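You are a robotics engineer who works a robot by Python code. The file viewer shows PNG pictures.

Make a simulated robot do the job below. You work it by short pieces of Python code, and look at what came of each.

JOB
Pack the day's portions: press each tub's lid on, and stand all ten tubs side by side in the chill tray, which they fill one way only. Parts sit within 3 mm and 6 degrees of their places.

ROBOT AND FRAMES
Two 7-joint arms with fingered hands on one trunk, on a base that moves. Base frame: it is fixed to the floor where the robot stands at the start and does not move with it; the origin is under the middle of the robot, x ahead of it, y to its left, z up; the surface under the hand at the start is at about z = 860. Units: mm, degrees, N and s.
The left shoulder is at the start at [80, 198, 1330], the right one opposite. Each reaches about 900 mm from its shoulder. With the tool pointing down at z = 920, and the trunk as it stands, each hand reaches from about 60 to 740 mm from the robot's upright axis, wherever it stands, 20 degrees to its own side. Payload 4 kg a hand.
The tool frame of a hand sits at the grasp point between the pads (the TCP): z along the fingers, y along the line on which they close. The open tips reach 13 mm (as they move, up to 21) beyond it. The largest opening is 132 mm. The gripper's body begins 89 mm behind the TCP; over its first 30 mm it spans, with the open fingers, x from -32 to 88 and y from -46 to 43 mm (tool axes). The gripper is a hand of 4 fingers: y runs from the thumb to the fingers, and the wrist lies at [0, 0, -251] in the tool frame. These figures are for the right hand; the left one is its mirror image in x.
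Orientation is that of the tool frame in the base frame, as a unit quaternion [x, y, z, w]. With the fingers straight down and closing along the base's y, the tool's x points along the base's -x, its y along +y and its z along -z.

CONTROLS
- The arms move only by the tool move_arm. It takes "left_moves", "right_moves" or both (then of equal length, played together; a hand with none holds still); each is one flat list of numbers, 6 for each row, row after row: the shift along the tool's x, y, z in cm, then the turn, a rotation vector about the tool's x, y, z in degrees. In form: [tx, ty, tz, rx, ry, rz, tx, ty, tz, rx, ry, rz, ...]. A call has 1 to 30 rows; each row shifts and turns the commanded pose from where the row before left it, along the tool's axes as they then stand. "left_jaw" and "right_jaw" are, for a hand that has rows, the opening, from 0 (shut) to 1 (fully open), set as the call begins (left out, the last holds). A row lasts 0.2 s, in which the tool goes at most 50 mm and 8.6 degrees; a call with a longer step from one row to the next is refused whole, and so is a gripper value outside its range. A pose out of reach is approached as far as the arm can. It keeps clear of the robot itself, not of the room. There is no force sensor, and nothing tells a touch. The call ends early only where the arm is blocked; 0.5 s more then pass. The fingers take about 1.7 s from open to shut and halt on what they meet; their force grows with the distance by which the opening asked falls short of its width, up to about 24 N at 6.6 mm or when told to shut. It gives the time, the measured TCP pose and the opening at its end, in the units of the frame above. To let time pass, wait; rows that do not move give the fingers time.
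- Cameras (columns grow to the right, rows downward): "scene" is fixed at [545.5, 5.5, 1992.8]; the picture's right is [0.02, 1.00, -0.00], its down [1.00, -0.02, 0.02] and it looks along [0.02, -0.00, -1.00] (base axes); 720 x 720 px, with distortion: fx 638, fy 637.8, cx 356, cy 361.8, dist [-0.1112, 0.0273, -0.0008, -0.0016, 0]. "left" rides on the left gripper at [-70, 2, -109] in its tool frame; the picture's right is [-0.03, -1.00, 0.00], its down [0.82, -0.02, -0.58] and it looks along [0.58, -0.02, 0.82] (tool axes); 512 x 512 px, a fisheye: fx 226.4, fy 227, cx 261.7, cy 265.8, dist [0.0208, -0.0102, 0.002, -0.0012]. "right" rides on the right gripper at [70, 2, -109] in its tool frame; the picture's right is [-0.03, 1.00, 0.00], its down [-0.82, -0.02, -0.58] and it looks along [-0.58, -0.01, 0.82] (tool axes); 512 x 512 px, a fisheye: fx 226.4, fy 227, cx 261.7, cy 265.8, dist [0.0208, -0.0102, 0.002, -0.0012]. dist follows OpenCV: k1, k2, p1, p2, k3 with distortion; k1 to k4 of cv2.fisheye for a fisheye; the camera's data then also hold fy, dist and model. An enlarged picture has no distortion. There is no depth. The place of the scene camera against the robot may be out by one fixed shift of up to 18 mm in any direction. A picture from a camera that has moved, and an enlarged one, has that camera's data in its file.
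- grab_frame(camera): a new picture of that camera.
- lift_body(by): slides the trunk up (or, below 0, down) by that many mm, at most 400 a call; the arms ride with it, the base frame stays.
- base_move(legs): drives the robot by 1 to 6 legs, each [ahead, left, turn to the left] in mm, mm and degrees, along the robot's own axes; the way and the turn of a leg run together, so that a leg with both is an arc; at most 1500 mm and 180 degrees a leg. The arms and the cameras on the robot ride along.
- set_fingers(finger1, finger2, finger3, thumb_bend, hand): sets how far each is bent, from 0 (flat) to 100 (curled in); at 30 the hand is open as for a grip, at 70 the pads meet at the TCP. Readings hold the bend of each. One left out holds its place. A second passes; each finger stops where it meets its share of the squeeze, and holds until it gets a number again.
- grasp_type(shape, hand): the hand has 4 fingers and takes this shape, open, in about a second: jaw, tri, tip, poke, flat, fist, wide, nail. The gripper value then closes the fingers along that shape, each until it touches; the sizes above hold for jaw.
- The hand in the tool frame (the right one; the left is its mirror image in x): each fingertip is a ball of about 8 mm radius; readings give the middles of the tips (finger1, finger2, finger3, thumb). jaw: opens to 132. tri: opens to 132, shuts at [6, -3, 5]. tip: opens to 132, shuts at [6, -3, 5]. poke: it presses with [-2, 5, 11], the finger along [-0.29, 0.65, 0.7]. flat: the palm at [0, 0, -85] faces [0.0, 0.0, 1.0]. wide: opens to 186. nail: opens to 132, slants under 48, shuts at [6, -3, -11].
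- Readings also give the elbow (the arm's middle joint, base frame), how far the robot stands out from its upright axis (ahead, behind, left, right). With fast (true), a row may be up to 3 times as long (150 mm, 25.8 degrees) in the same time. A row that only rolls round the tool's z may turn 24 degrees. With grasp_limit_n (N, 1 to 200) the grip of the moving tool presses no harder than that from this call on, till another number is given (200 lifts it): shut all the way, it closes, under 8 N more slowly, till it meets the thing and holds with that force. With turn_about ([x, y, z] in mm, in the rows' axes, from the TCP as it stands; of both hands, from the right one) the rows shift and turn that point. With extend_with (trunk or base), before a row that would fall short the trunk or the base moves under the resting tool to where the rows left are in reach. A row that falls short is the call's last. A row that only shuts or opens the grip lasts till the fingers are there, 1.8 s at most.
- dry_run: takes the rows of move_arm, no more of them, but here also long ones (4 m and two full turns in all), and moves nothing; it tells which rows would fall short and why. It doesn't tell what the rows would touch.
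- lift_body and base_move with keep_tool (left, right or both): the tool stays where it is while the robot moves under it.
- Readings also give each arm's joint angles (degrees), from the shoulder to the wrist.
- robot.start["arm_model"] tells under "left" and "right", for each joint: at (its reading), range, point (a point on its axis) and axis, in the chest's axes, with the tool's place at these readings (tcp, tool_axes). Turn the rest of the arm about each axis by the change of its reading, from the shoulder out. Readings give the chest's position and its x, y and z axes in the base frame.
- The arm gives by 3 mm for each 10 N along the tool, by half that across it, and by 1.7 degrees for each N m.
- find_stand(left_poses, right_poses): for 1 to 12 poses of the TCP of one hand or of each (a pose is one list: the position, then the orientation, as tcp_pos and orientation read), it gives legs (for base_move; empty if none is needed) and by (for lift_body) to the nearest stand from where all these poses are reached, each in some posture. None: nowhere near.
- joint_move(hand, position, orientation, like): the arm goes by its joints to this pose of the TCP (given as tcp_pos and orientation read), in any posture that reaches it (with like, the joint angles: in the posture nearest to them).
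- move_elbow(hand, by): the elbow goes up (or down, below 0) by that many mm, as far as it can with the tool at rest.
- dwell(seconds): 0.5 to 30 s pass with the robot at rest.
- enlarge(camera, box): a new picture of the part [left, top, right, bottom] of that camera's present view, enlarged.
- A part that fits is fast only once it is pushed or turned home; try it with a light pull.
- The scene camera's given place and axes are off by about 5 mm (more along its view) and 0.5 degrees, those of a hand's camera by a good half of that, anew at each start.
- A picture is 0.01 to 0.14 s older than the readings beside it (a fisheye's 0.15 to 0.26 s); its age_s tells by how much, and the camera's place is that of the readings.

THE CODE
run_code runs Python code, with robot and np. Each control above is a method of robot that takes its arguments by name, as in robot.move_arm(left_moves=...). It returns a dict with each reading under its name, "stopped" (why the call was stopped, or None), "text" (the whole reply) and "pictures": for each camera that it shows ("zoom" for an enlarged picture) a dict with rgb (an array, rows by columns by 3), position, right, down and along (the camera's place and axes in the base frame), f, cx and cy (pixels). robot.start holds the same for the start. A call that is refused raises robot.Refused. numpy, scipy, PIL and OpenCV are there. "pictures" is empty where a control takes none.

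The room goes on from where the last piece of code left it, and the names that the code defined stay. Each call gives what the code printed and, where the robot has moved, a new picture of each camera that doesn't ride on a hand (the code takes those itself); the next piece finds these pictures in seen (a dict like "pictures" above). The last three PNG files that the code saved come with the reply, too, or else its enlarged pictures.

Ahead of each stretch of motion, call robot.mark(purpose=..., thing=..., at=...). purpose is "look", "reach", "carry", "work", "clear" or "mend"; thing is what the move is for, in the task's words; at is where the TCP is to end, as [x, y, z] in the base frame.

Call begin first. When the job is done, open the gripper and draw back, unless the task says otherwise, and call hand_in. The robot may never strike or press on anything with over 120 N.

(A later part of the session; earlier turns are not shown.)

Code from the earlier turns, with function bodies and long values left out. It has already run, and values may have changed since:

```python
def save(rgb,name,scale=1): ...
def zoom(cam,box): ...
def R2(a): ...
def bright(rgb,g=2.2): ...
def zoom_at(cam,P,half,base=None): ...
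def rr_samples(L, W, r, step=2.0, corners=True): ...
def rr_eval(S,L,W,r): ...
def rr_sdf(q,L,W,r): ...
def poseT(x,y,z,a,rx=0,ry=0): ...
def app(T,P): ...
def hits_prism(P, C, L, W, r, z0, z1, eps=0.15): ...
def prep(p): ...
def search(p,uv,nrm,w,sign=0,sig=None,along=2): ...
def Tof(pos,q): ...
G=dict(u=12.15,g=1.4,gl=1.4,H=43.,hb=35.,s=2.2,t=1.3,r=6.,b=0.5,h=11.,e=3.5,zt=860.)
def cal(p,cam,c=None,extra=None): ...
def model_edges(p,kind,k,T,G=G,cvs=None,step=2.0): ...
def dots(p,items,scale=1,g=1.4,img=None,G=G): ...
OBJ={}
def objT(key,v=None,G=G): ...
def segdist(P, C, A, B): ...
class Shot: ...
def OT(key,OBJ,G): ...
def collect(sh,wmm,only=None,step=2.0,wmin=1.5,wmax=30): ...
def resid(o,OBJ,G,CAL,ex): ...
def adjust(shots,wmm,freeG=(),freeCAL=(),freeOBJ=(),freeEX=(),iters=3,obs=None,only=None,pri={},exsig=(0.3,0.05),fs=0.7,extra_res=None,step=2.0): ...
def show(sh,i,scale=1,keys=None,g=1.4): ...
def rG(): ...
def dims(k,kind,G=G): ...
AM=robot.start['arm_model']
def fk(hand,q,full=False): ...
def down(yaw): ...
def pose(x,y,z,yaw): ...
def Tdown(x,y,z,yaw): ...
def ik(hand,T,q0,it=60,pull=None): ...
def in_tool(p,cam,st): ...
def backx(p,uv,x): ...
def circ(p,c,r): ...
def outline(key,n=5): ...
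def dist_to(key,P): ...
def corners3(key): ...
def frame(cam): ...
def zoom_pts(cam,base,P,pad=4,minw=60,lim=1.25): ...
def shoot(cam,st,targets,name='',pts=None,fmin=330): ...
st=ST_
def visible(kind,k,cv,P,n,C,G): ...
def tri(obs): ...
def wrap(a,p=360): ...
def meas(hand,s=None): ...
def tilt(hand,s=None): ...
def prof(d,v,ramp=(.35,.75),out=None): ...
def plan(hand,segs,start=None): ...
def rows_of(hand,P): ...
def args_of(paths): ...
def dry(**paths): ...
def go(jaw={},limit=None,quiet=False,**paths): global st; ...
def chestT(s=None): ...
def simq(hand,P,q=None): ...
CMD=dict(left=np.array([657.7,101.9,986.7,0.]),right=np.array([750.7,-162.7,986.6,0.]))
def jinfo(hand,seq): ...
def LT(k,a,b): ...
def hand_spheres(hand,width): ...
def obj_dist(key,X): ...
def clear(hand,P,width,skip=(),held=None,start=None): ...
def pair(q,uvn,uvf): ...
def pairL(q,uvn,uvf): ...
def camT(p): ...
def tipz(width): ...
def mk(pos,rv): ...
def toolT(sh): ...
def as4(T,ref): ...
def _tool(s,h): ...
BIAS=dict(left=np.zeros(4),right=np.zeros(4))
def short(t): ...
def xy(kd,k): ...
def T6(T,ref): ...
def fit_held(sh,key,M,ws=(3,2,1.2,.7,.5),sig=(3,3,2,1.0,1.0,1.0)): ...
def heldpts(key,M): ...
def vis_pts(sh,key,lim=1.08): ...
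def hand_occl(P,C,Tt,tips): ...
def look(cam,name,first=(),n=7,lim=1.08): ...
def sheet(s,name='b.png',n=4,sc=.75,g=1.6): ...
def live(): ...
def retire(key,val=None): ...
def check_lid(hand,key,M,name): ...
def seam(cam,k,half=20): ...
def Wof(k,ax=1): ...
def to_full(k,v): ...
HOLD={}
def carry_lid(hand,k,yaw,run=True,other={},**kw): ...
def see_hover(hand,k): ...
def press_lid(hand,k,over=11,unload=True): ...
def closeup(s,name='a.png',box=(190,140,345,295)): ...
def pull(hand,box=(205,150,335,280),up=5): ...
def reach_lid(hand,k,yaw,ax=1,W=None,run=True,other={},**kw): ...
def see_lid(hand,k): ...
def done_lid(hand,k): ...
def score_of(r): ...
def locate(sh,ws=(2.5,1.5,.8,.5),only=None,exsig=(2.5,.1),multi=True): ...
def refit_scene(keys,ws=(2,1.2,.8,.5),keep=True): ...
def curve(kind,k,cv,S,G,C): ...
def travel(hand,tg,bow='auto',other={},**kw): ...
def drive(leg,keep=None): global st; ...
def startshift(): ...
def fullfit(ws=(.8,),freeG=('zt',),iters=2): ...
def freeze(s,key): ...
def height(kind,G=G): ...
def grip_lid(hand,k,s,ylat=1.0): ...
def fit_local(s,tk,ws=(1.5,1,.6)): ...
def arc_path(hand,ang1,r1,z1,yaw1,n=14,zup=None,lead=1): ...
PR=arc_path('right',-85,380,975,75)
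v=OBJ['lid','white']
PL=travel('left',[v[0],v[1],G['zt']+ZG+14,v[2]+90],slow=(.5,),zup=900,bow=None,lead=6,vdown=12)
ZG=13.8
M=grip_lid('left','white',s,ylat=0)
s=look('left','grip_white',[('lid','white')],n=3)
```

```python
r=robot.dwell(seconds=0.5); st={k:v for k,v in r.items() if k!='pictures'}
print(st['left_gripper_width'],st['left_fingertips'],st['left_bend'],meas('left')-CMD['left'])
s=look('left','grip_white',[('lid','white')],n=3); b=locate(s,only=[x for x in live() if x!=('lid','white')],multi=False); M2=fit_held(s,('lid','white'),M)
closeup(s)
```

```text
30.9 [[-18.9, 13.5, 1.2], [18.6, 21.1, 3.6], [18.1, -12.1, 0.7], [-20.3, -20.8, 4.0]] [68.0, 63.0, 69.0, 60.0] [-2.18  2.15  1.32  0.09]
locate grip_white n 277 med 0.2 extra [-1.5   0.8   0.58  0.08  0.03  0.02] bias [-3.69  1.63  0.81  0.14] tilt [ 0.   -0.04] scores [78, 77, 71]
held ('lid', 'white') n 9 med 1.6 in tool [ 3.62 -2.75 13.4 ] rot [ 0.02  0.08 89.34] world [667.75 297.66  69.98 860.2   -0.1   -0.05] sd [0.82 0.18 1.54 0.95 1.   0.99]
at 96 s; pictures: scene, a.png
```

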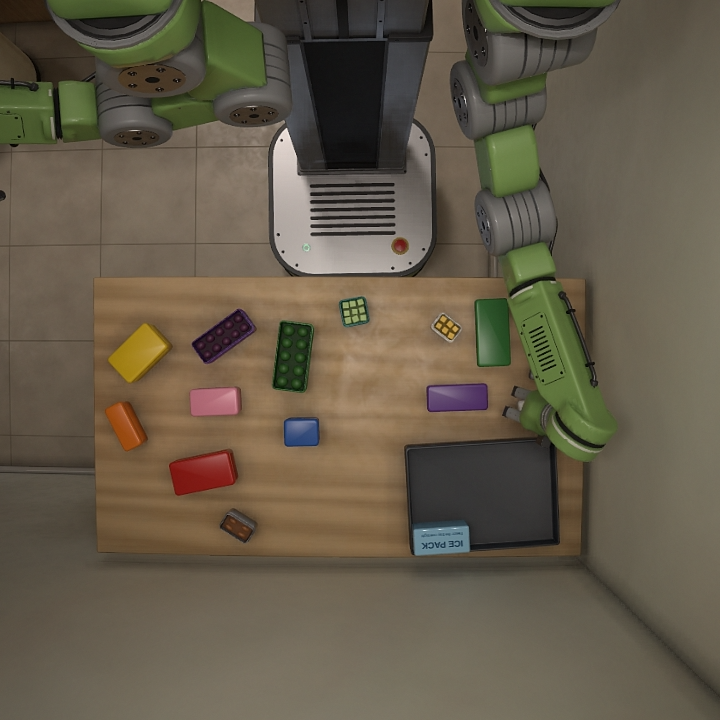

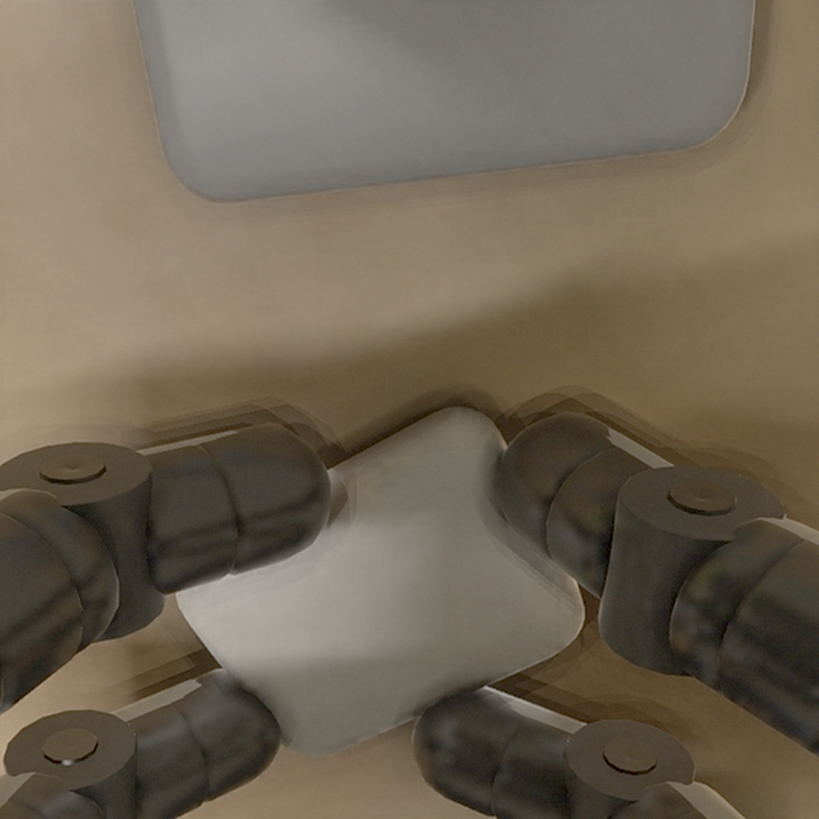

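```python
key=('lid','white'); OBJ[key]=np.array([664.,295.5,99.])
s.pics.append(zoom('left',[190,190,345,345]))
import itertools
# fit with the real fingertip places masked
best=None
for a0 in (94,99,104):
    OBJ[key]=np.array([664.,295.5,a0])
    for w in (3,2,1,.6): r=adjust([s],w,freeOBJ=[key],only=[key],step=1.)
    print(OBJ[key],r['n'],r['med'])
save(show(s,-1,1.6,keys=[key]),'a.png')
res=[]
for x,y in itertools.product(range(636,664,3),range(255,290,3)):
    c1=clear('left',np.array([[x,y,873,159.2]]),[30,52],skip=[key],start=np.array([x,y,887,159.2]))
    c2=clear('left',np.array([[x,y,873,OBJ[key][2]]]),[47],skip=[key],start=np.array([x,y,887,OBJ[key][2]]))
    res.append((min(min(c1.values()),min(c2.values())),x,y,c1,c2))
for r_ in sorted(res,key=lambda t:-t[0])[:4]: print(r_)
```

```text
[664.66 296.21 100.37] 51 0.3317497462453758
[664.65 296.22 100.38] 51 0.3747159178064359
[664.66 296.22 100.37] 51 0.35076406212230293
(4.5, 654, 273, {'purple_lid': 5.9, 'tray_tray': 15.9, 'grey_lid': 23.1, 'green_lid': 27.9}, {'tray_tray': 4.5, 'grey_lid': 5.2, 'green_lid': 23.4, 'purple_lid': 23.7})
(3.9, 648, 270, {'purple_lid': 3.9, 'grey_lid': 18.0, 'tray_tray': 22.0, 'green_lid': 22.1}, {'grey_lid': 4.3, 'tray_tray': 9.8, 'green_lid': 18.8, 'purple_lid': 20.9})
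(3.9, 651, 270, {'purple_lid': 3.9, 'tray_tray': 19.0, 'grey_lid': 20.9, 'green_lid': 25.0}, {'grey_lid': 5.7, 'tray_tray': 7.2, 'purple_lid': 20.7, 'green_lid': 21.0})
(3.8, 654, 270, {'purple_lid': 3.8, 'tray_tray': 16.0, 'grey_lid': 23.8, 'green_lid': 27.9}, {'tray_tray': 4.6, 'grey_lid': 7.4, 'purple_lid': 20.7, 'green_lid': 23.3})
at 96 s; pictures: a.png
```

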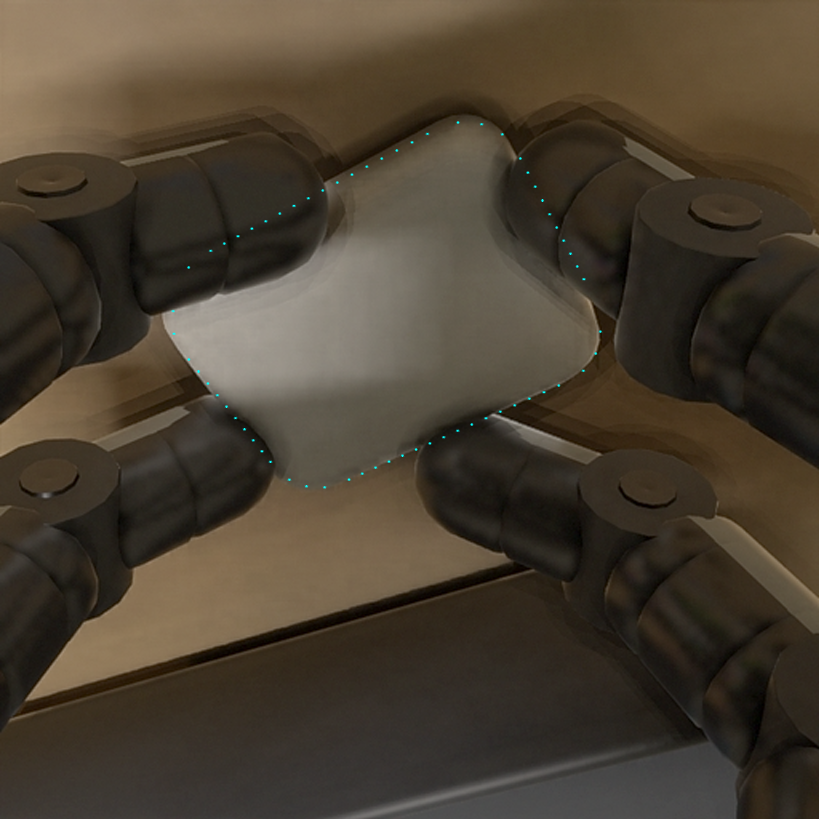

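```python
BIAS['left']=b.copy(); BIAS['left'][2]=0.2
robot.mark(purpose='mend',thing='white lid',at=[651,271,874])
c=CMD['left'].copy(); d=np.array([651-664.7,271.5-296.2,0.5,0])
go(left=[c+d*f for f in (.12,.37,.63,.88,1)])
print(st['left_fingertips'])
OBJ[key]=np.array([651,271.5,100.4]); HOLD.pop('left')
tg=np.array([651,271.5,G['zt']+ZG+14,100.4])-BIAS['left']
P=plan('left',[2,((None,None,tg[2]+8,None),10,0,(.5,)),((tg[0],tg[1],None,tg[3]),20,0),((None,None,tg[2],None),5,2)])
print(len(P),clear('left',P+BIAS['left'],49,start=CMD['left']+BIAS['left']),short(dry(left=P)))
go(left=P,jaw={'left':49})
s=look('left','at_white2',[key],n=5); BIAS['left']=locate(s,only=[x for x in live() if x!=key])
for w in (5,3,2,1,.6): r=adjust([s],w,freeOBJ=[key],only=[key],step=1.5)
print(OBJ[key],r['n'],r['med'],(np.linalg.inv(toolT(s))@OT(key,OBJ,G))[:3,3]); s.ok=r['med']<.6
sheet(s); closeup(s,box=(130,150,390,410))
```

```text
left rows 5 cmd [653.4 270.  873.3 159.2] off [-3.98  0.65  1.32 -0.04] tilt [-0.13 -0.09] w 29.9 q [ 12  -1  48  60 130 135   7] zc 1333.5
[[-17.8, 13.9, 2.0], [17.8, 21.0, 4.8], [18.1, -12.1, 0.7], [-20.3, -20.8, 4.0]]
17 {'white_lid': 5.3, 'purple_lid': 6.2, 'tray_tray': 8.6, 'grey_lid': 9.2} every row is in reach
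left rows 17 cmd [654.7 269.9 886.5 100.3] off [-2.59  1.03  1.01  0.29] tilt [-0.09  0.07] w 48.8 q [ 12  -4  58  51 131 133 -50] zc 1333.4
locate at_white2 n 499 med 0.53 extra [ 1.39  2.75  0.37 -0.09 -0.02  0.1 ] bias [-2.5   1.78  0.87  0.31] tilt [-0.11  0.08] scores [122, 120, 118, 77, 103, 123, 95, 95, 121]
[649.18 271.57 107.01] 80 0.1682787366064556 [-0.42  2.93 28.47]
at 102 s; pictures: scene, b.png, a.png
```

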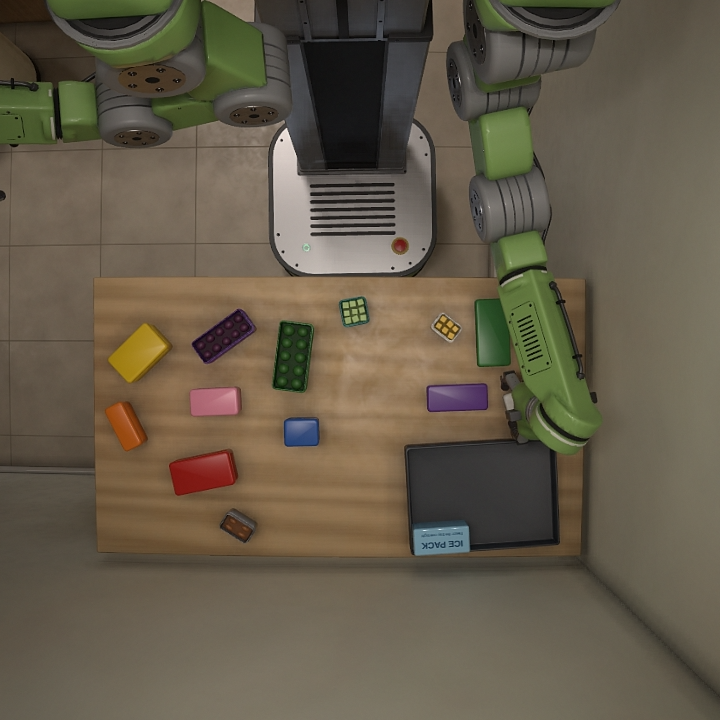

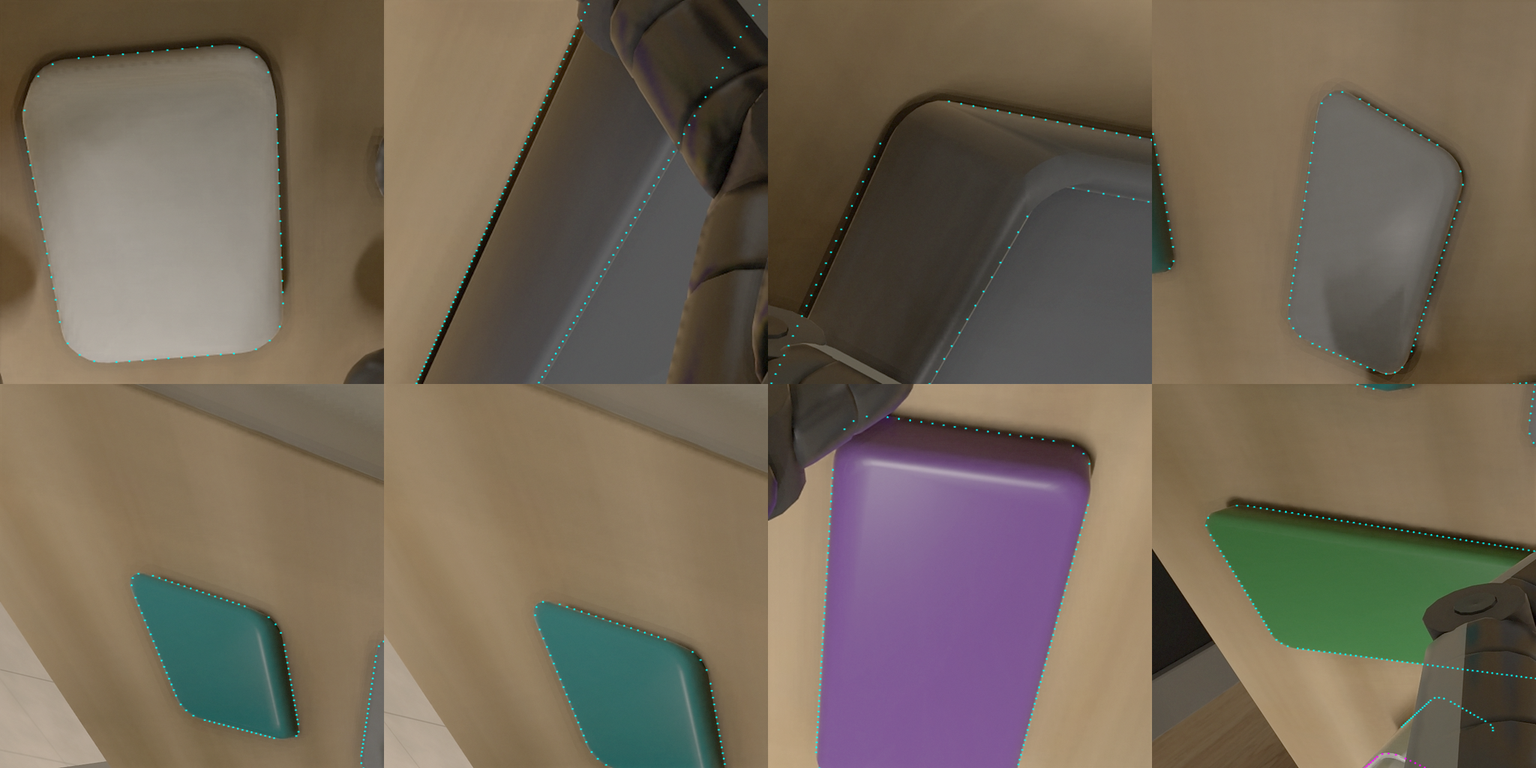

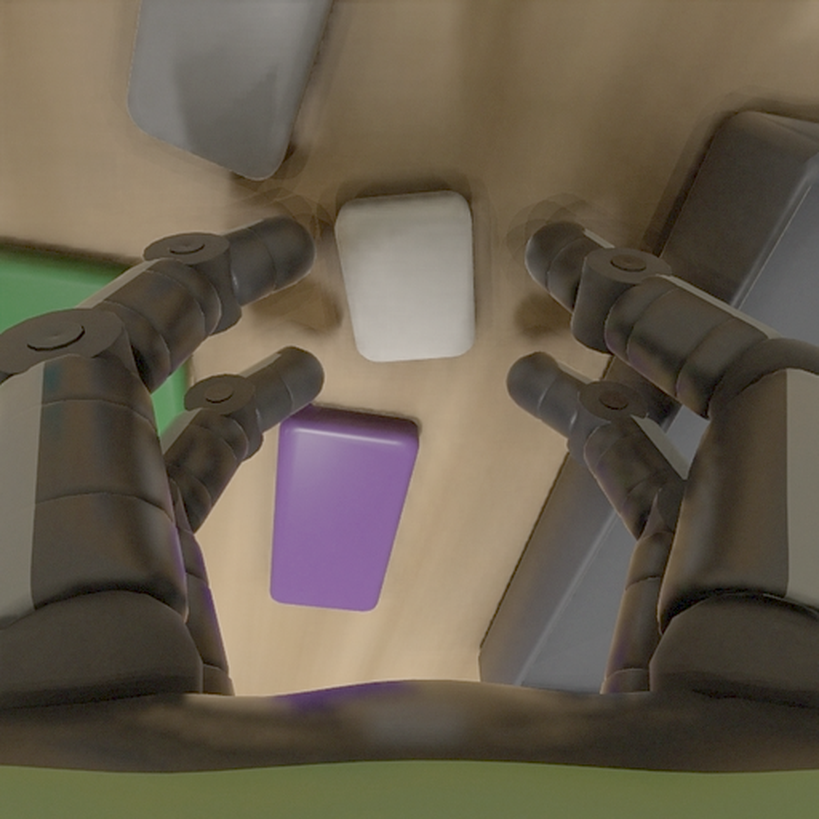

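```python
v=OBJ[key]; print(clear('left',np.array([[v[0],v[1],872.7,v[2]]]),49,start=CMD['left']+BIAS['left']))
def grip_lid(hand,k,s,ylat=0.,limit=None):
    key=('lid',k); T=toolT(s); me=as4(T,CMD[hand][3]); v=OBJ[key]
    d=np.array([v[0]-me[0],v[1]-me[1],G['zt']+ZG-me[2],wrap(v[2]-me[3],90)]); c=CMD[hand].copy()
    assert s.ok and np.abs(d[:2]).max()<8,d
    f=np.cumsum(prof(-d[2],8,(.5,),(.25,.6)))
    go(**{hand:[c+d*[min(1,2.5*x+.3),min(1,2.5*x+.3),x,min(1,2.5*x+.3)] for x in f]},quiet=True)
    go(**{hand:[CMD[hand]]*2},jaw={hand:0},limit=limit); print(st[hand+'_fingertips'])
    T=Tdown(*(me+d)); M=np.linalg.inv(T)@OT(key,OBJ,G); M[1,3]+=ylat; retire(key); HOLD[hand]=(key,M); OBJ[key]=T6(T@M,v[2])
    return M
def see_grip(hand):
    key,M=HOLD[hand]; s=look(hand,'grip',[key],n=3); b=locate(s,only=[x for x in live() if x!=key],multi=False); M2=fit_held(s,key,M); HOLD[hand]=(key,M2); closeup(s); return s
robot.mark(purpose='mend',thing='white lid',at=[v[0],v[1],873])
M=grip_lid('left','white',s); s=see_grip('left')
```

```text
{'white_lid': 5.9, 'grey_lid': 6.1, 'tray_tray': 6.6, 'purple_lid': 18.9}
left rows 2 cmd [651.7 269.8 871.8 106.7] off [-1.58  0.21  2.88 -0.28] tilt [-0.05 -0.25] w 32.2 q [ 12  -4  55  53 133 131 -43] zc 1333.0
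[[-18.0, 25.3, 4.9], [17.9, 24.5, 5.4], [17.7, -25.9, 4.9], [-19.2, -23.8, 6.1]]
locate grip n 344 med 0.26 extra [-0.63  1.68  0.01  0.03 -0.04  0.06] bias [-1.73  0.88  2.57 -0.13] tilt [-0.05 -0.26] scores [89, 64, 41]
held ('lid', 'white') n 70 med 0.21 in tool [-0.95  0.74 14.97] rot [-0.03 -0.08 -0.65] world [648.96 271.3  107.22 859.42  -0.19   0.1 ] sd [0.09 0.19 0.42 0.3  0.6  0.65]
at 104 s; pictures: scene, a.png
```

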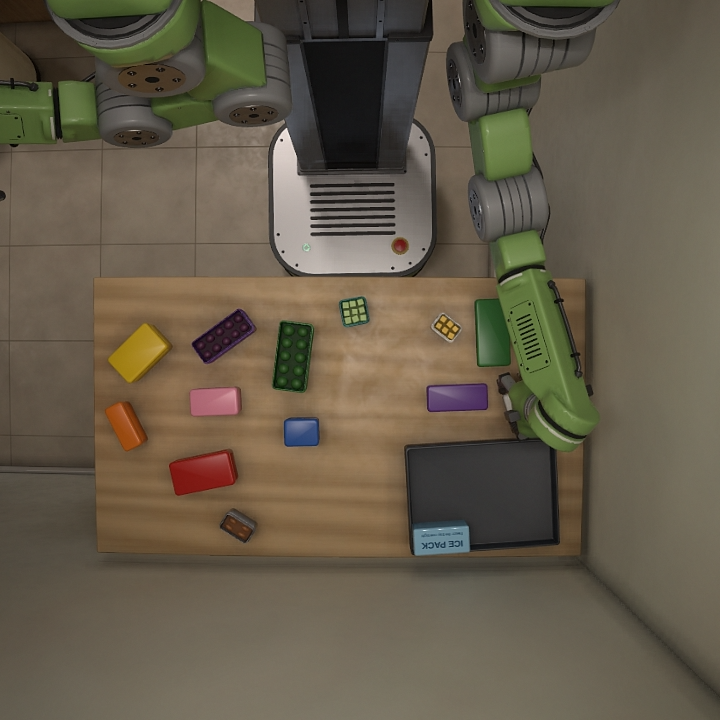

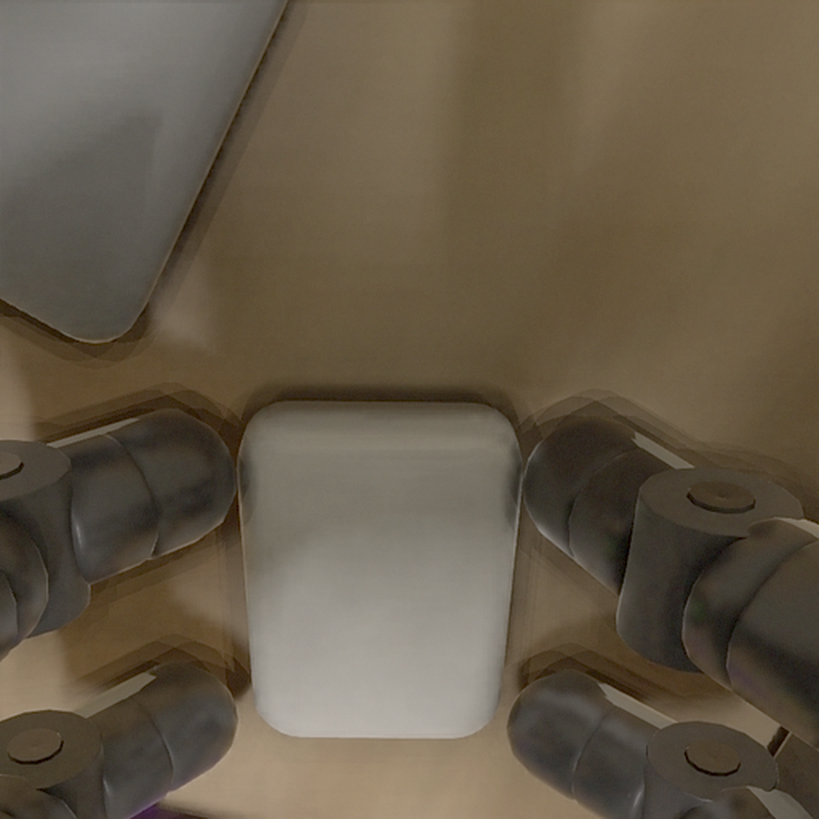

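```python
ZG=15.0
_see_hover=see_hover
def see_hover(hand,k):
    s=_see_hover(hand,k); s.pics.append(zoom(hand,[200,135,330,265])); s.adj=fit_local(s,('tub',k)); save(show(s,-1,1.7,g=1.7),'a.png'); print(st[hand+'_fingertips']); return s
s=carry_lid('left','white',51,lead=2,zup=935)
sheet(s)
```

```text
15 rows {'tray_tray': 8.6, 'white_tub': 9.1, 'grey_lid': 10.6, 'purple_lid': 18.4} every row is in reach
left rows 15 cmd [522.  140.9 924.5  50.4] off [-3.93  0.63  1.71  0.02] tilt [0.1  0.05] w 29.5 q [ -7 -48  85  72 124 142 -88] zc 1328.0
locate over_white n 1092 med 0.31 extra [-1.31  1.46 -0.03  0.13 -0.13 -0.07] bias [-3.68  0.53  1.24  0.02] tilt [0.28 0.14] scores [300, 180, 136, 159, 268, 128, 175, 253, 142]
held ('lid', 'white') n 49 med 0.42 in tool [-0.37  1.66 15.18] rot [ 0.14  1.27 -1.11] world [517.39 142.78  51.53 910.55  -0.93   0.42] sd [0.15 0.17 0.57 0.35 0.71 0.75]
to go [  2.18   1.07 -18.81  -0.17]
local ('tub', 'white') [-0.22 -0.12 -0.03] n 119 med 0.72
[[-18.1, 24.0, 5.6], [18.0, 22.6, 5.3], [18.6, -21.9, 4.0], [-19.3, -20.9, 4.8]]
at 108 s; pictures: scene, a.png, b.png
```

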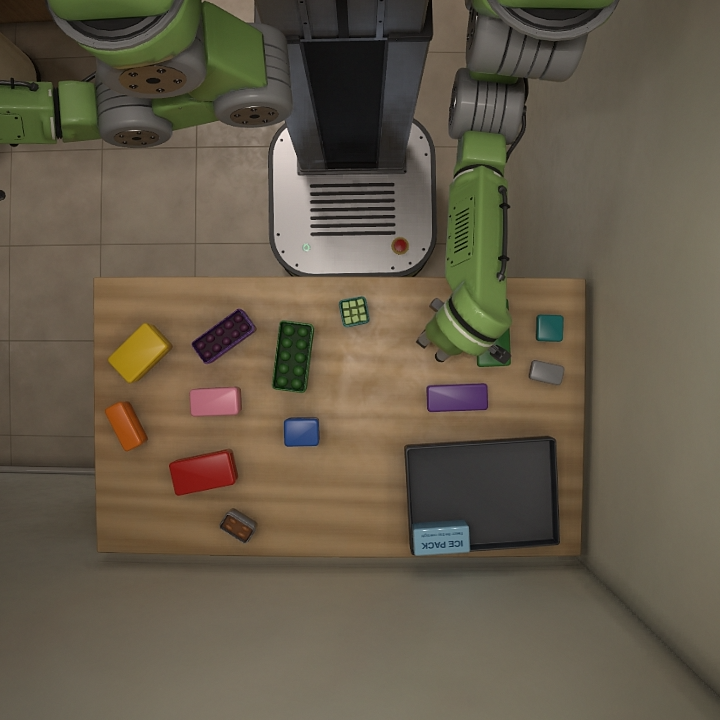

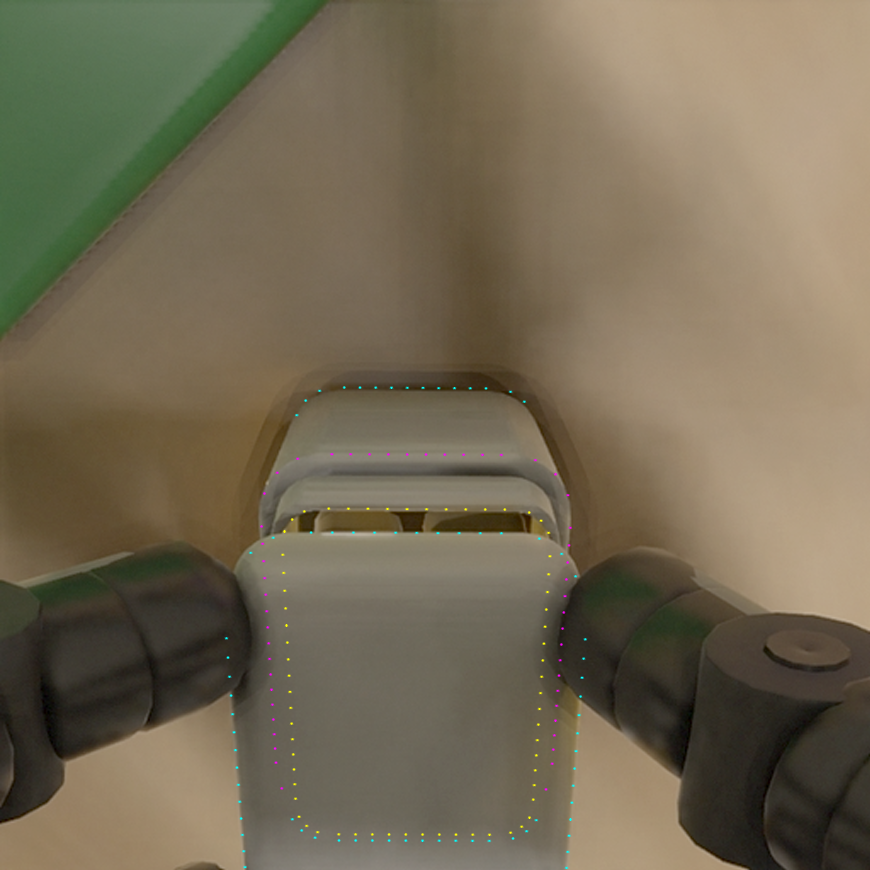

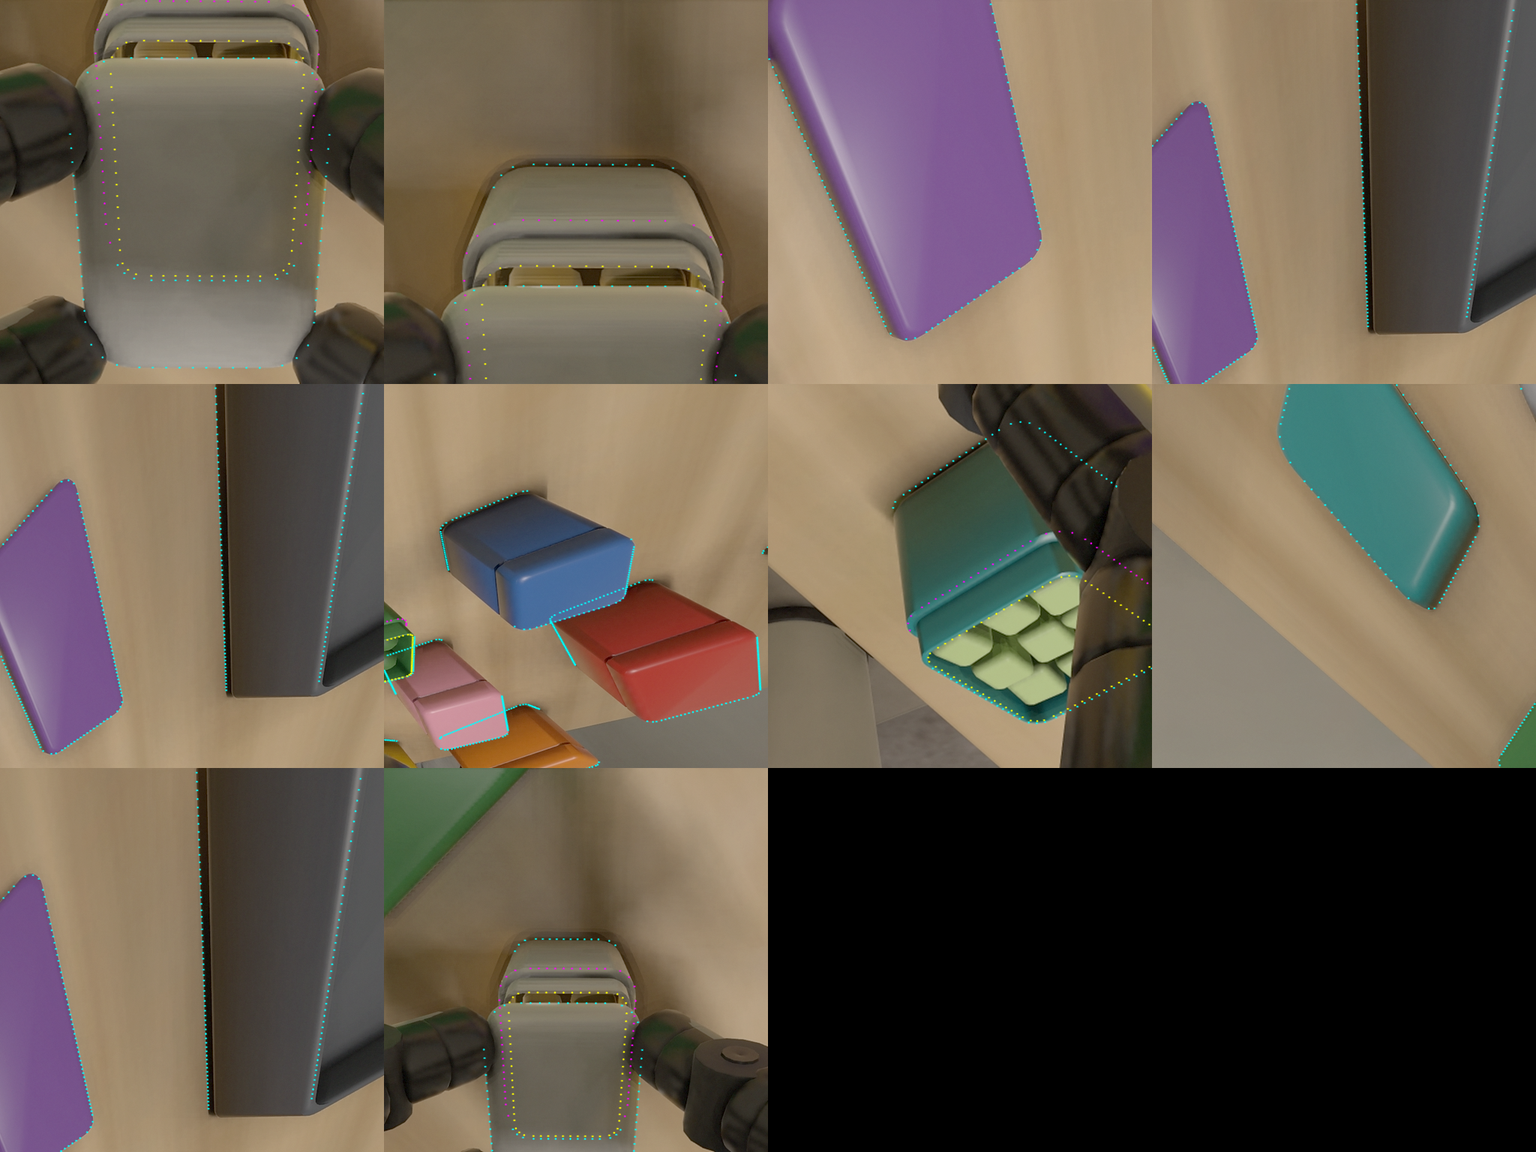

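```python
s=press_lid('left','white',over=12,adj=s.adj*.5); closeup(s); print(st['left_fingertips'])
```

```text
left rows 16 cmd [524.1 141.9 906.   50.2] off [-2.2   0.42  1.92 -0.26] tilt [0.11 0.3 ] w 30.2 q [ -7 -45  81  73 127 139 -87] zc 1327.7
locate on_white n 516 med 0.17 extra [ 0.9   0.91  0.16 -0.02 -0.12  0.09] bias [-1.46  0.18  0.8  -0.19] tilt [0.25 0.09] scores [180, 180, 85, 115, 88, 180, 152, 113, 179]
held ('lid', 'white') n 50 med 0.22 in tool [-0.23  1.68 14.1 ] rot [ 0.5   1.81 -1.47] world [521.56 143.34  51.49 892.68  -1.63   0.51] sd [0.16 0.21 0.64 0.41 0.94 0.79]
lid - tub [ 2.11 -0.46  0.94  0.15] hand [ 2.22 -0.35 -0.44 -0.21] slip 1.08
[[-18.0, 22.7, 4.7], [17.9, 22.6, 4.4], [18.6, -21.9, 4.0], [-17.8, -20.6, 5.0]]
at 111 s; pictures: scene, a.png
```

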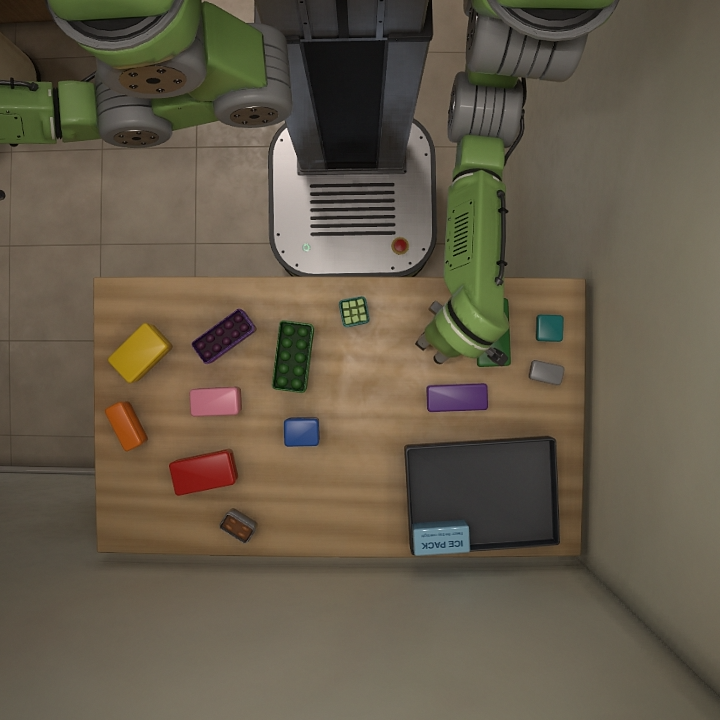

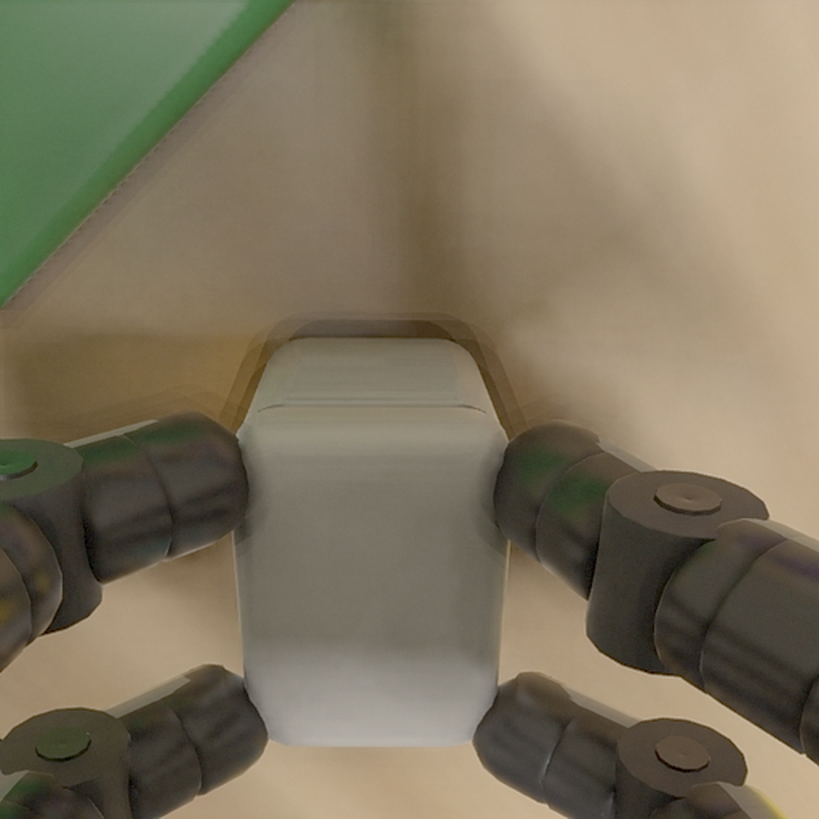

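```python
done_lid('left','white'); BIAS['left']=np.array([-2.2,.5,1.,0])
s=reach_lid('left','green',91,ax=0,W=132,lead=1,zup=935)
sheet(s); closeup(s,box=(110,130,410,430))
```

```text
13 rows {'purple_lid': 6.4, 'green_lid': 6.5, 'grey_lid': 36.4, 'white_full': 42.5} every row is in reach
left rows 13 cmd [530.9 228.  886.9  91.5] off [ -5.32 -17.85  48.21  -8.67] tilt [-0.16  0.01] w 130.7 q [  6 -43  83  74 117 152 -77] zc 1322.4
STOPPED stopped in row 10 (left hand): the arm was blocked (arm near the robot's body); the commanded pose is now the measured one time_s: 115.6
left_tcp_pos: [525.6, 210.1, 935.1]
left_orientation: [-0.662, 0.75, 0.001, -0.001]
left_gripper_width: 130.7
left_shape: jaw
left_bend: [30.0, 30.0, 30.0, 31.0]
left_fingertips: [[-17.3, 74.2, 6.5], [17.7, 73.5, 5.3], [18.4, -74.4, 5.4], [-18.2, -73.8, 5.6]]
left_joint angles: [6.3, -43.1, 83.3, 73.9, 116.8, 151.7, -76.6]
left_elbow: [232.6, 181.3, 1098.5]
right_tcp_pos: [244.2, -594.9, 979.4]
right_orientation: [-0.609, 0.793, 0.001, -0.001]
right_gripper_width: 72.2
right_shape: jaw
right_bend: [48.0, 48.0, 48.0, 48.0]
right_fingertips: [[18.2, 45.2, 4.0], [-18.1, 44.5, 4.6], [-17.8, -44.7, 4.5], [19.5, -45.1, 4.9]]
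right_joint angles: [85.4, -29.7, 95.2, 48.7, 116.4, 151.9, -133.8]
right_elbow: [221.1, -304.0, 1141.6]
left joints allow a turn about the tool's z of: [100.0, -260.0]
trunk travel left (down, up): [-732.0, 108.0]
robot x, y, heading: [138.0, -22.0, 0.3]
stands out: [478.0, 275.0, 327.0, 668.0]
chest position: [133.2, -21.6, 1322.4]
chest axes: [[1.0, 0.0001, -0.0005], [-0.0001, 1.0, 0.001], [0.0005, -0.001, 1.0]]
stopped in row 10 (left hand): the arm was blocked (arm near the robot's body); the commanded pose is now the measured one
Traceback (most recent call last):
  File "code78", line 3, in <module>
    s=reach_lid('left','green',91,ax=0,W=132,lead=1,zup=935)
RuntimeError: stopped
at 116 s; pictures: scene
```

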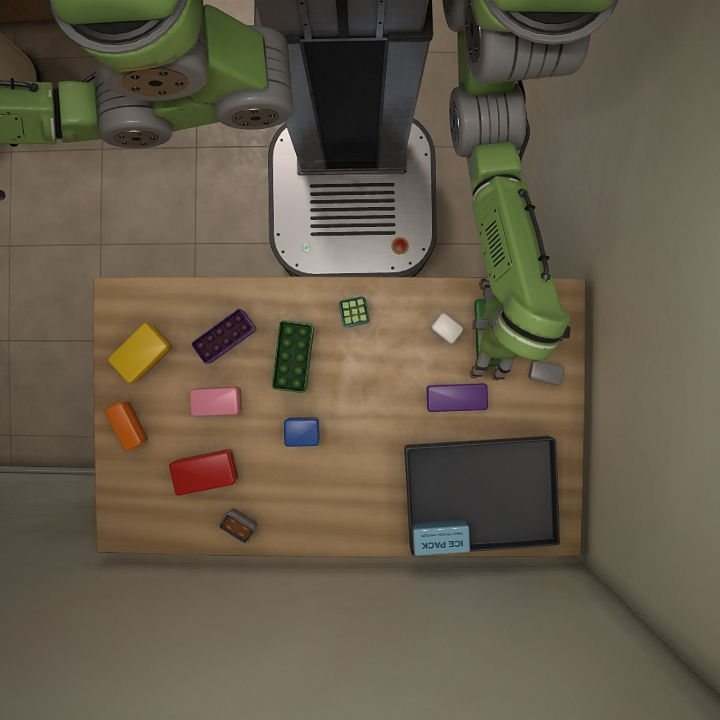

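```python
CMD['left']=np.array([525.6,210.1,935.1,82.85]); 
sl=look('left','blocked',[('lid','green')],n=5); BIAS['left']=np.zeros(4); BIAS['left']=locate(sl,ws=(4,2.5,1.5,.8,.5))
ims=refit_scene([('full','white')])
def postures(hand,p,zc):
    out=[]; Ci=np.linalg.inv(chestT()); Ci[2,3]-=zc-st['chest position'][2]
    for q2 in range(-60,40,10):
        lo,hi=AM[hand]['range'][1]; AM[hand]['range'][1]=[q2-.01,q2+.01]
        q0=np.array(st[hand+'_joint angles']); q0[1]=q2; q,e=ik(hand,Ci@Tdown(*p),q0,it=150); AM[hand]['range'][1]=[lo,hi]
        if e<1: out.append(q.round().astype(int).tolist()[1:6])
    return out
for zc in (1322,1370,1410):
    print(zc,'green',postures('left',[529,228,935,91],zc)); print(zc,'teal',postures('left',[522,330,935,177],zc))
print(short(dry(left=np.array([[531,228,935,91.5],[531,228,887,91.5]]))))
```

```text
locate blocked n 552 med 0.37 extra [ 0.44  2.22 -0.14  0.09  0.08  0.06] bias [ 1.05  2.12 -0.03  0.23] tilt [-0.19  0.01] scores [145, 145, 83, 92, 145, 124, 131, 129, 143]
('full', 'white') [521.21 143.87  51.03] change [-0.35  0.53 -0.45] n 63 med 0.42
1322 green [[-40, 81, 74, 115, 153]]
1322 teal [[-40, 92, 57, 125, 141], [-30, 74, 73, 110, 160]]
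1370 green [[-50, 95, 56, 136, 125], [-40, 76, 72, 128, 138], [-30, 59, 85, 117, 151]]
1370 teal [[-40, 88, 55, 134, 128], [-30, 68, 72, 124, 143], [-20, 50, 87, 112, 157]]
1410 green [[-50, 95, 48, 143, 113], [-40, 74, 67, 135, 126], [-30, 55, 83, 128, 138], [-20, 37, 96, 120, 148], [-10, 19, 107, 112, 157], [0, 0, 118, 106, 164]]
1410 teal [[-40, 87, 49, 141, 117], [-30, 65, 69, 132, 131], [-20, 45, 84, 125, 142], [-10, 27, 98, 117, 152], [0, 8, 109, 110, 159], [10, -12, 120, 107, 163]]
every row is in reach
at 116 s; pictures: scene, 587_zoom.png, 588_zoom.png, 590_zoom.png
```

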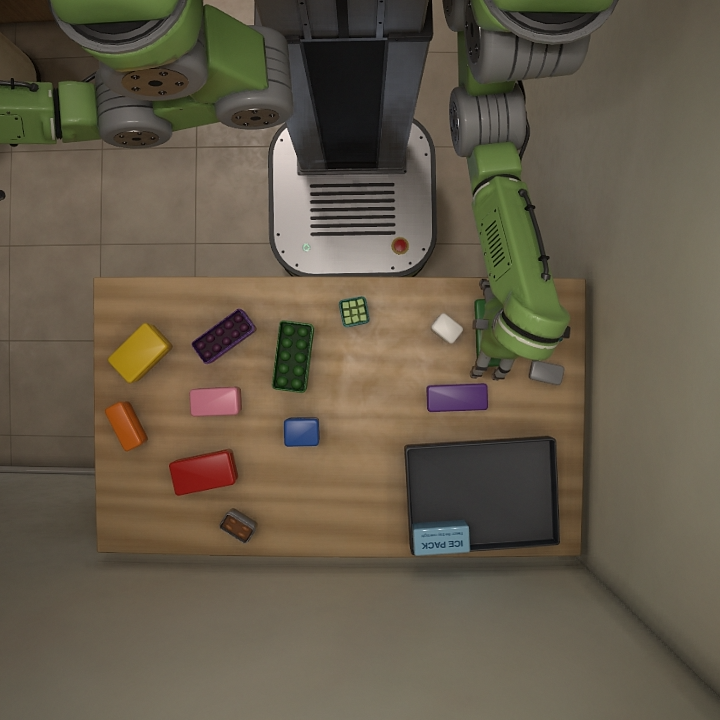

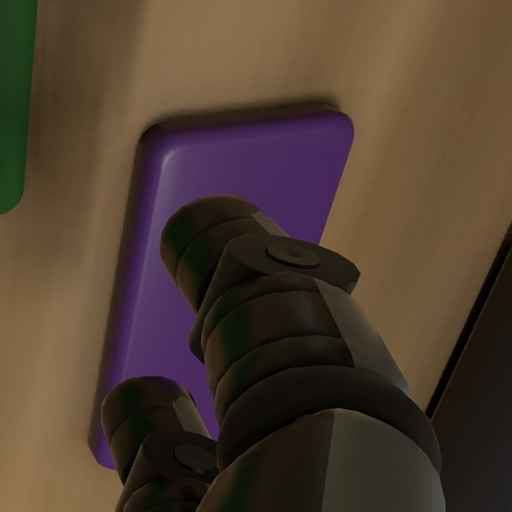

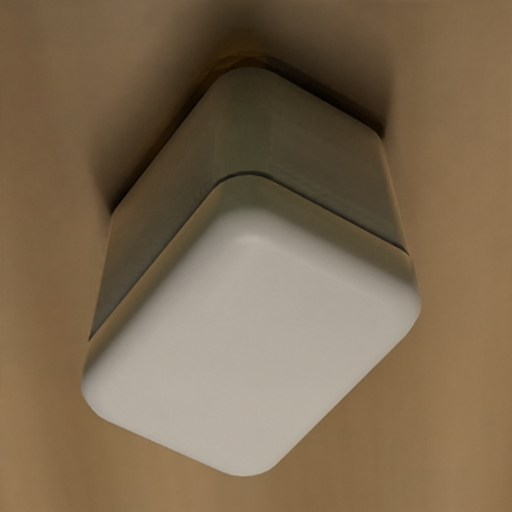

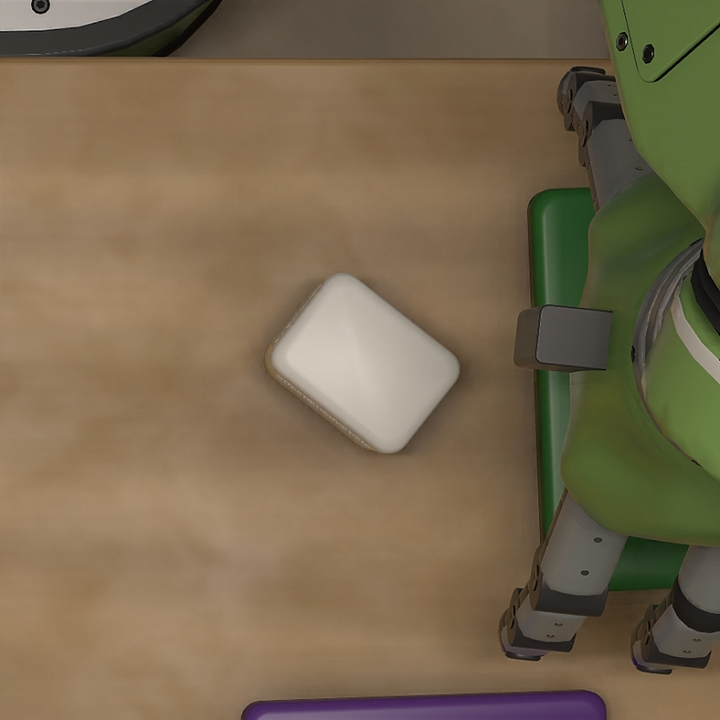

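```python
def upd(r):
    global st
    st={k:v for k,v in r.items() if k!='pictures'}
    print('stopped',r['stopped'],'chest',st['chest position'],'left off',(meas('left')-CMD['left']).round(2),'q',np.round(st['left_joint angles']).astype(int),'elbow',st['left_elbow'])
robot.mark(purpose='reach',thing='green lid',at=[529,228,874])
upd(robot.lift_body(by=80,keep_tool='left')); CMD['right'][2]+=80
for nm,wp in (('green',[[531,228,925,91.5],[531,228,874,91.5]]),('teal',[[531,228,935,91.5],[522,330,935,87],[522,330,874,87]]),('green tub',[[531,228,935,91.5],[565,-120,935,82],[565,-120,893,82]]),('purple tub',[[528,-239,935,124],[528,-239,893,124]])):
    print(nm,short(dry(left=np.array(wp))))
```

```text
stopped None chest [134.5, -21.8, 1400.4] left off [ 0.8   0.4  -0.1   0.02] q [  6 -36  64  78 129 136 -64] elbow [228.9, 178.3, 1133.4]
green every row is in reach
teal every row is in reach
green tub every row is in reach
purple tub every row is in reach
at 117 s; pictures: scene
```

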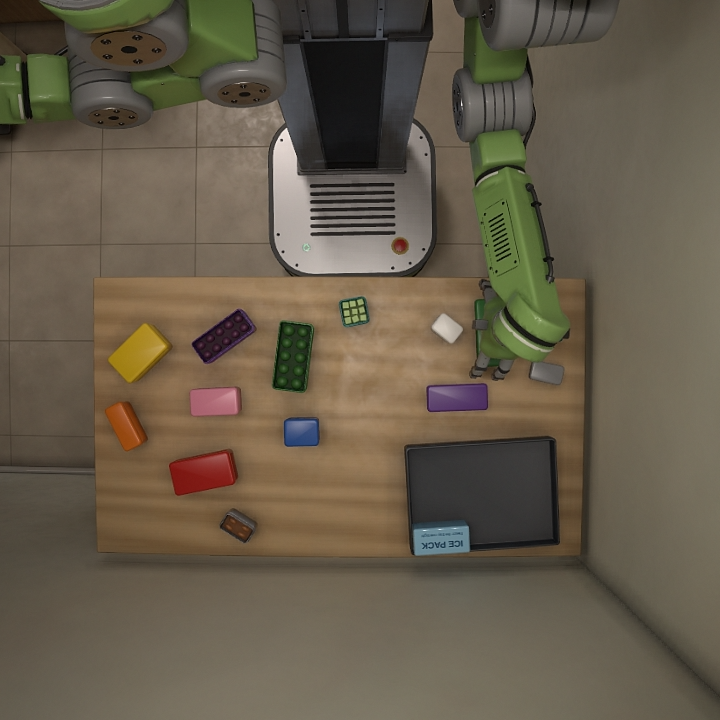

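```python
s=reach_lid('left','green',91,ax=0,W=132,zup=900,bow=None)
sheet(s); closeup(s,box=(110,130,410,430))
```

```text
6 rows {'purple_lid': 6.4, 'green_lid': 6.5, 'grey_lid': 36.4, 'white_full': 53.2} every row is in reach
left rows 6 cmd [527.7 226.3 887.9  91.3] off [ 0.03 -0.13  1.38  0.16] tilt [-0.16 -0.  ] w 130.7 q [  9 -31  54  78 135 126 -52] zc 1400.0
locate at_green n 652 med 0.47 extra [ 1.5   2.5  -0.13 -0.03 -0.01 -0.  ] bias [0.3  1.75 1.13 0.07] tilt [-0.06 -0.15] scores [165, 164, 143, 104, 149, 133, 98, 117, 148]
lid check n 166 med 0.38 moved [ 0.    0.01 -0.13] ok True
lid in tool [-0.43 -0.79 30.16] yaw 0.16
at 119 s; pictures: scene, b.png, a.png
```

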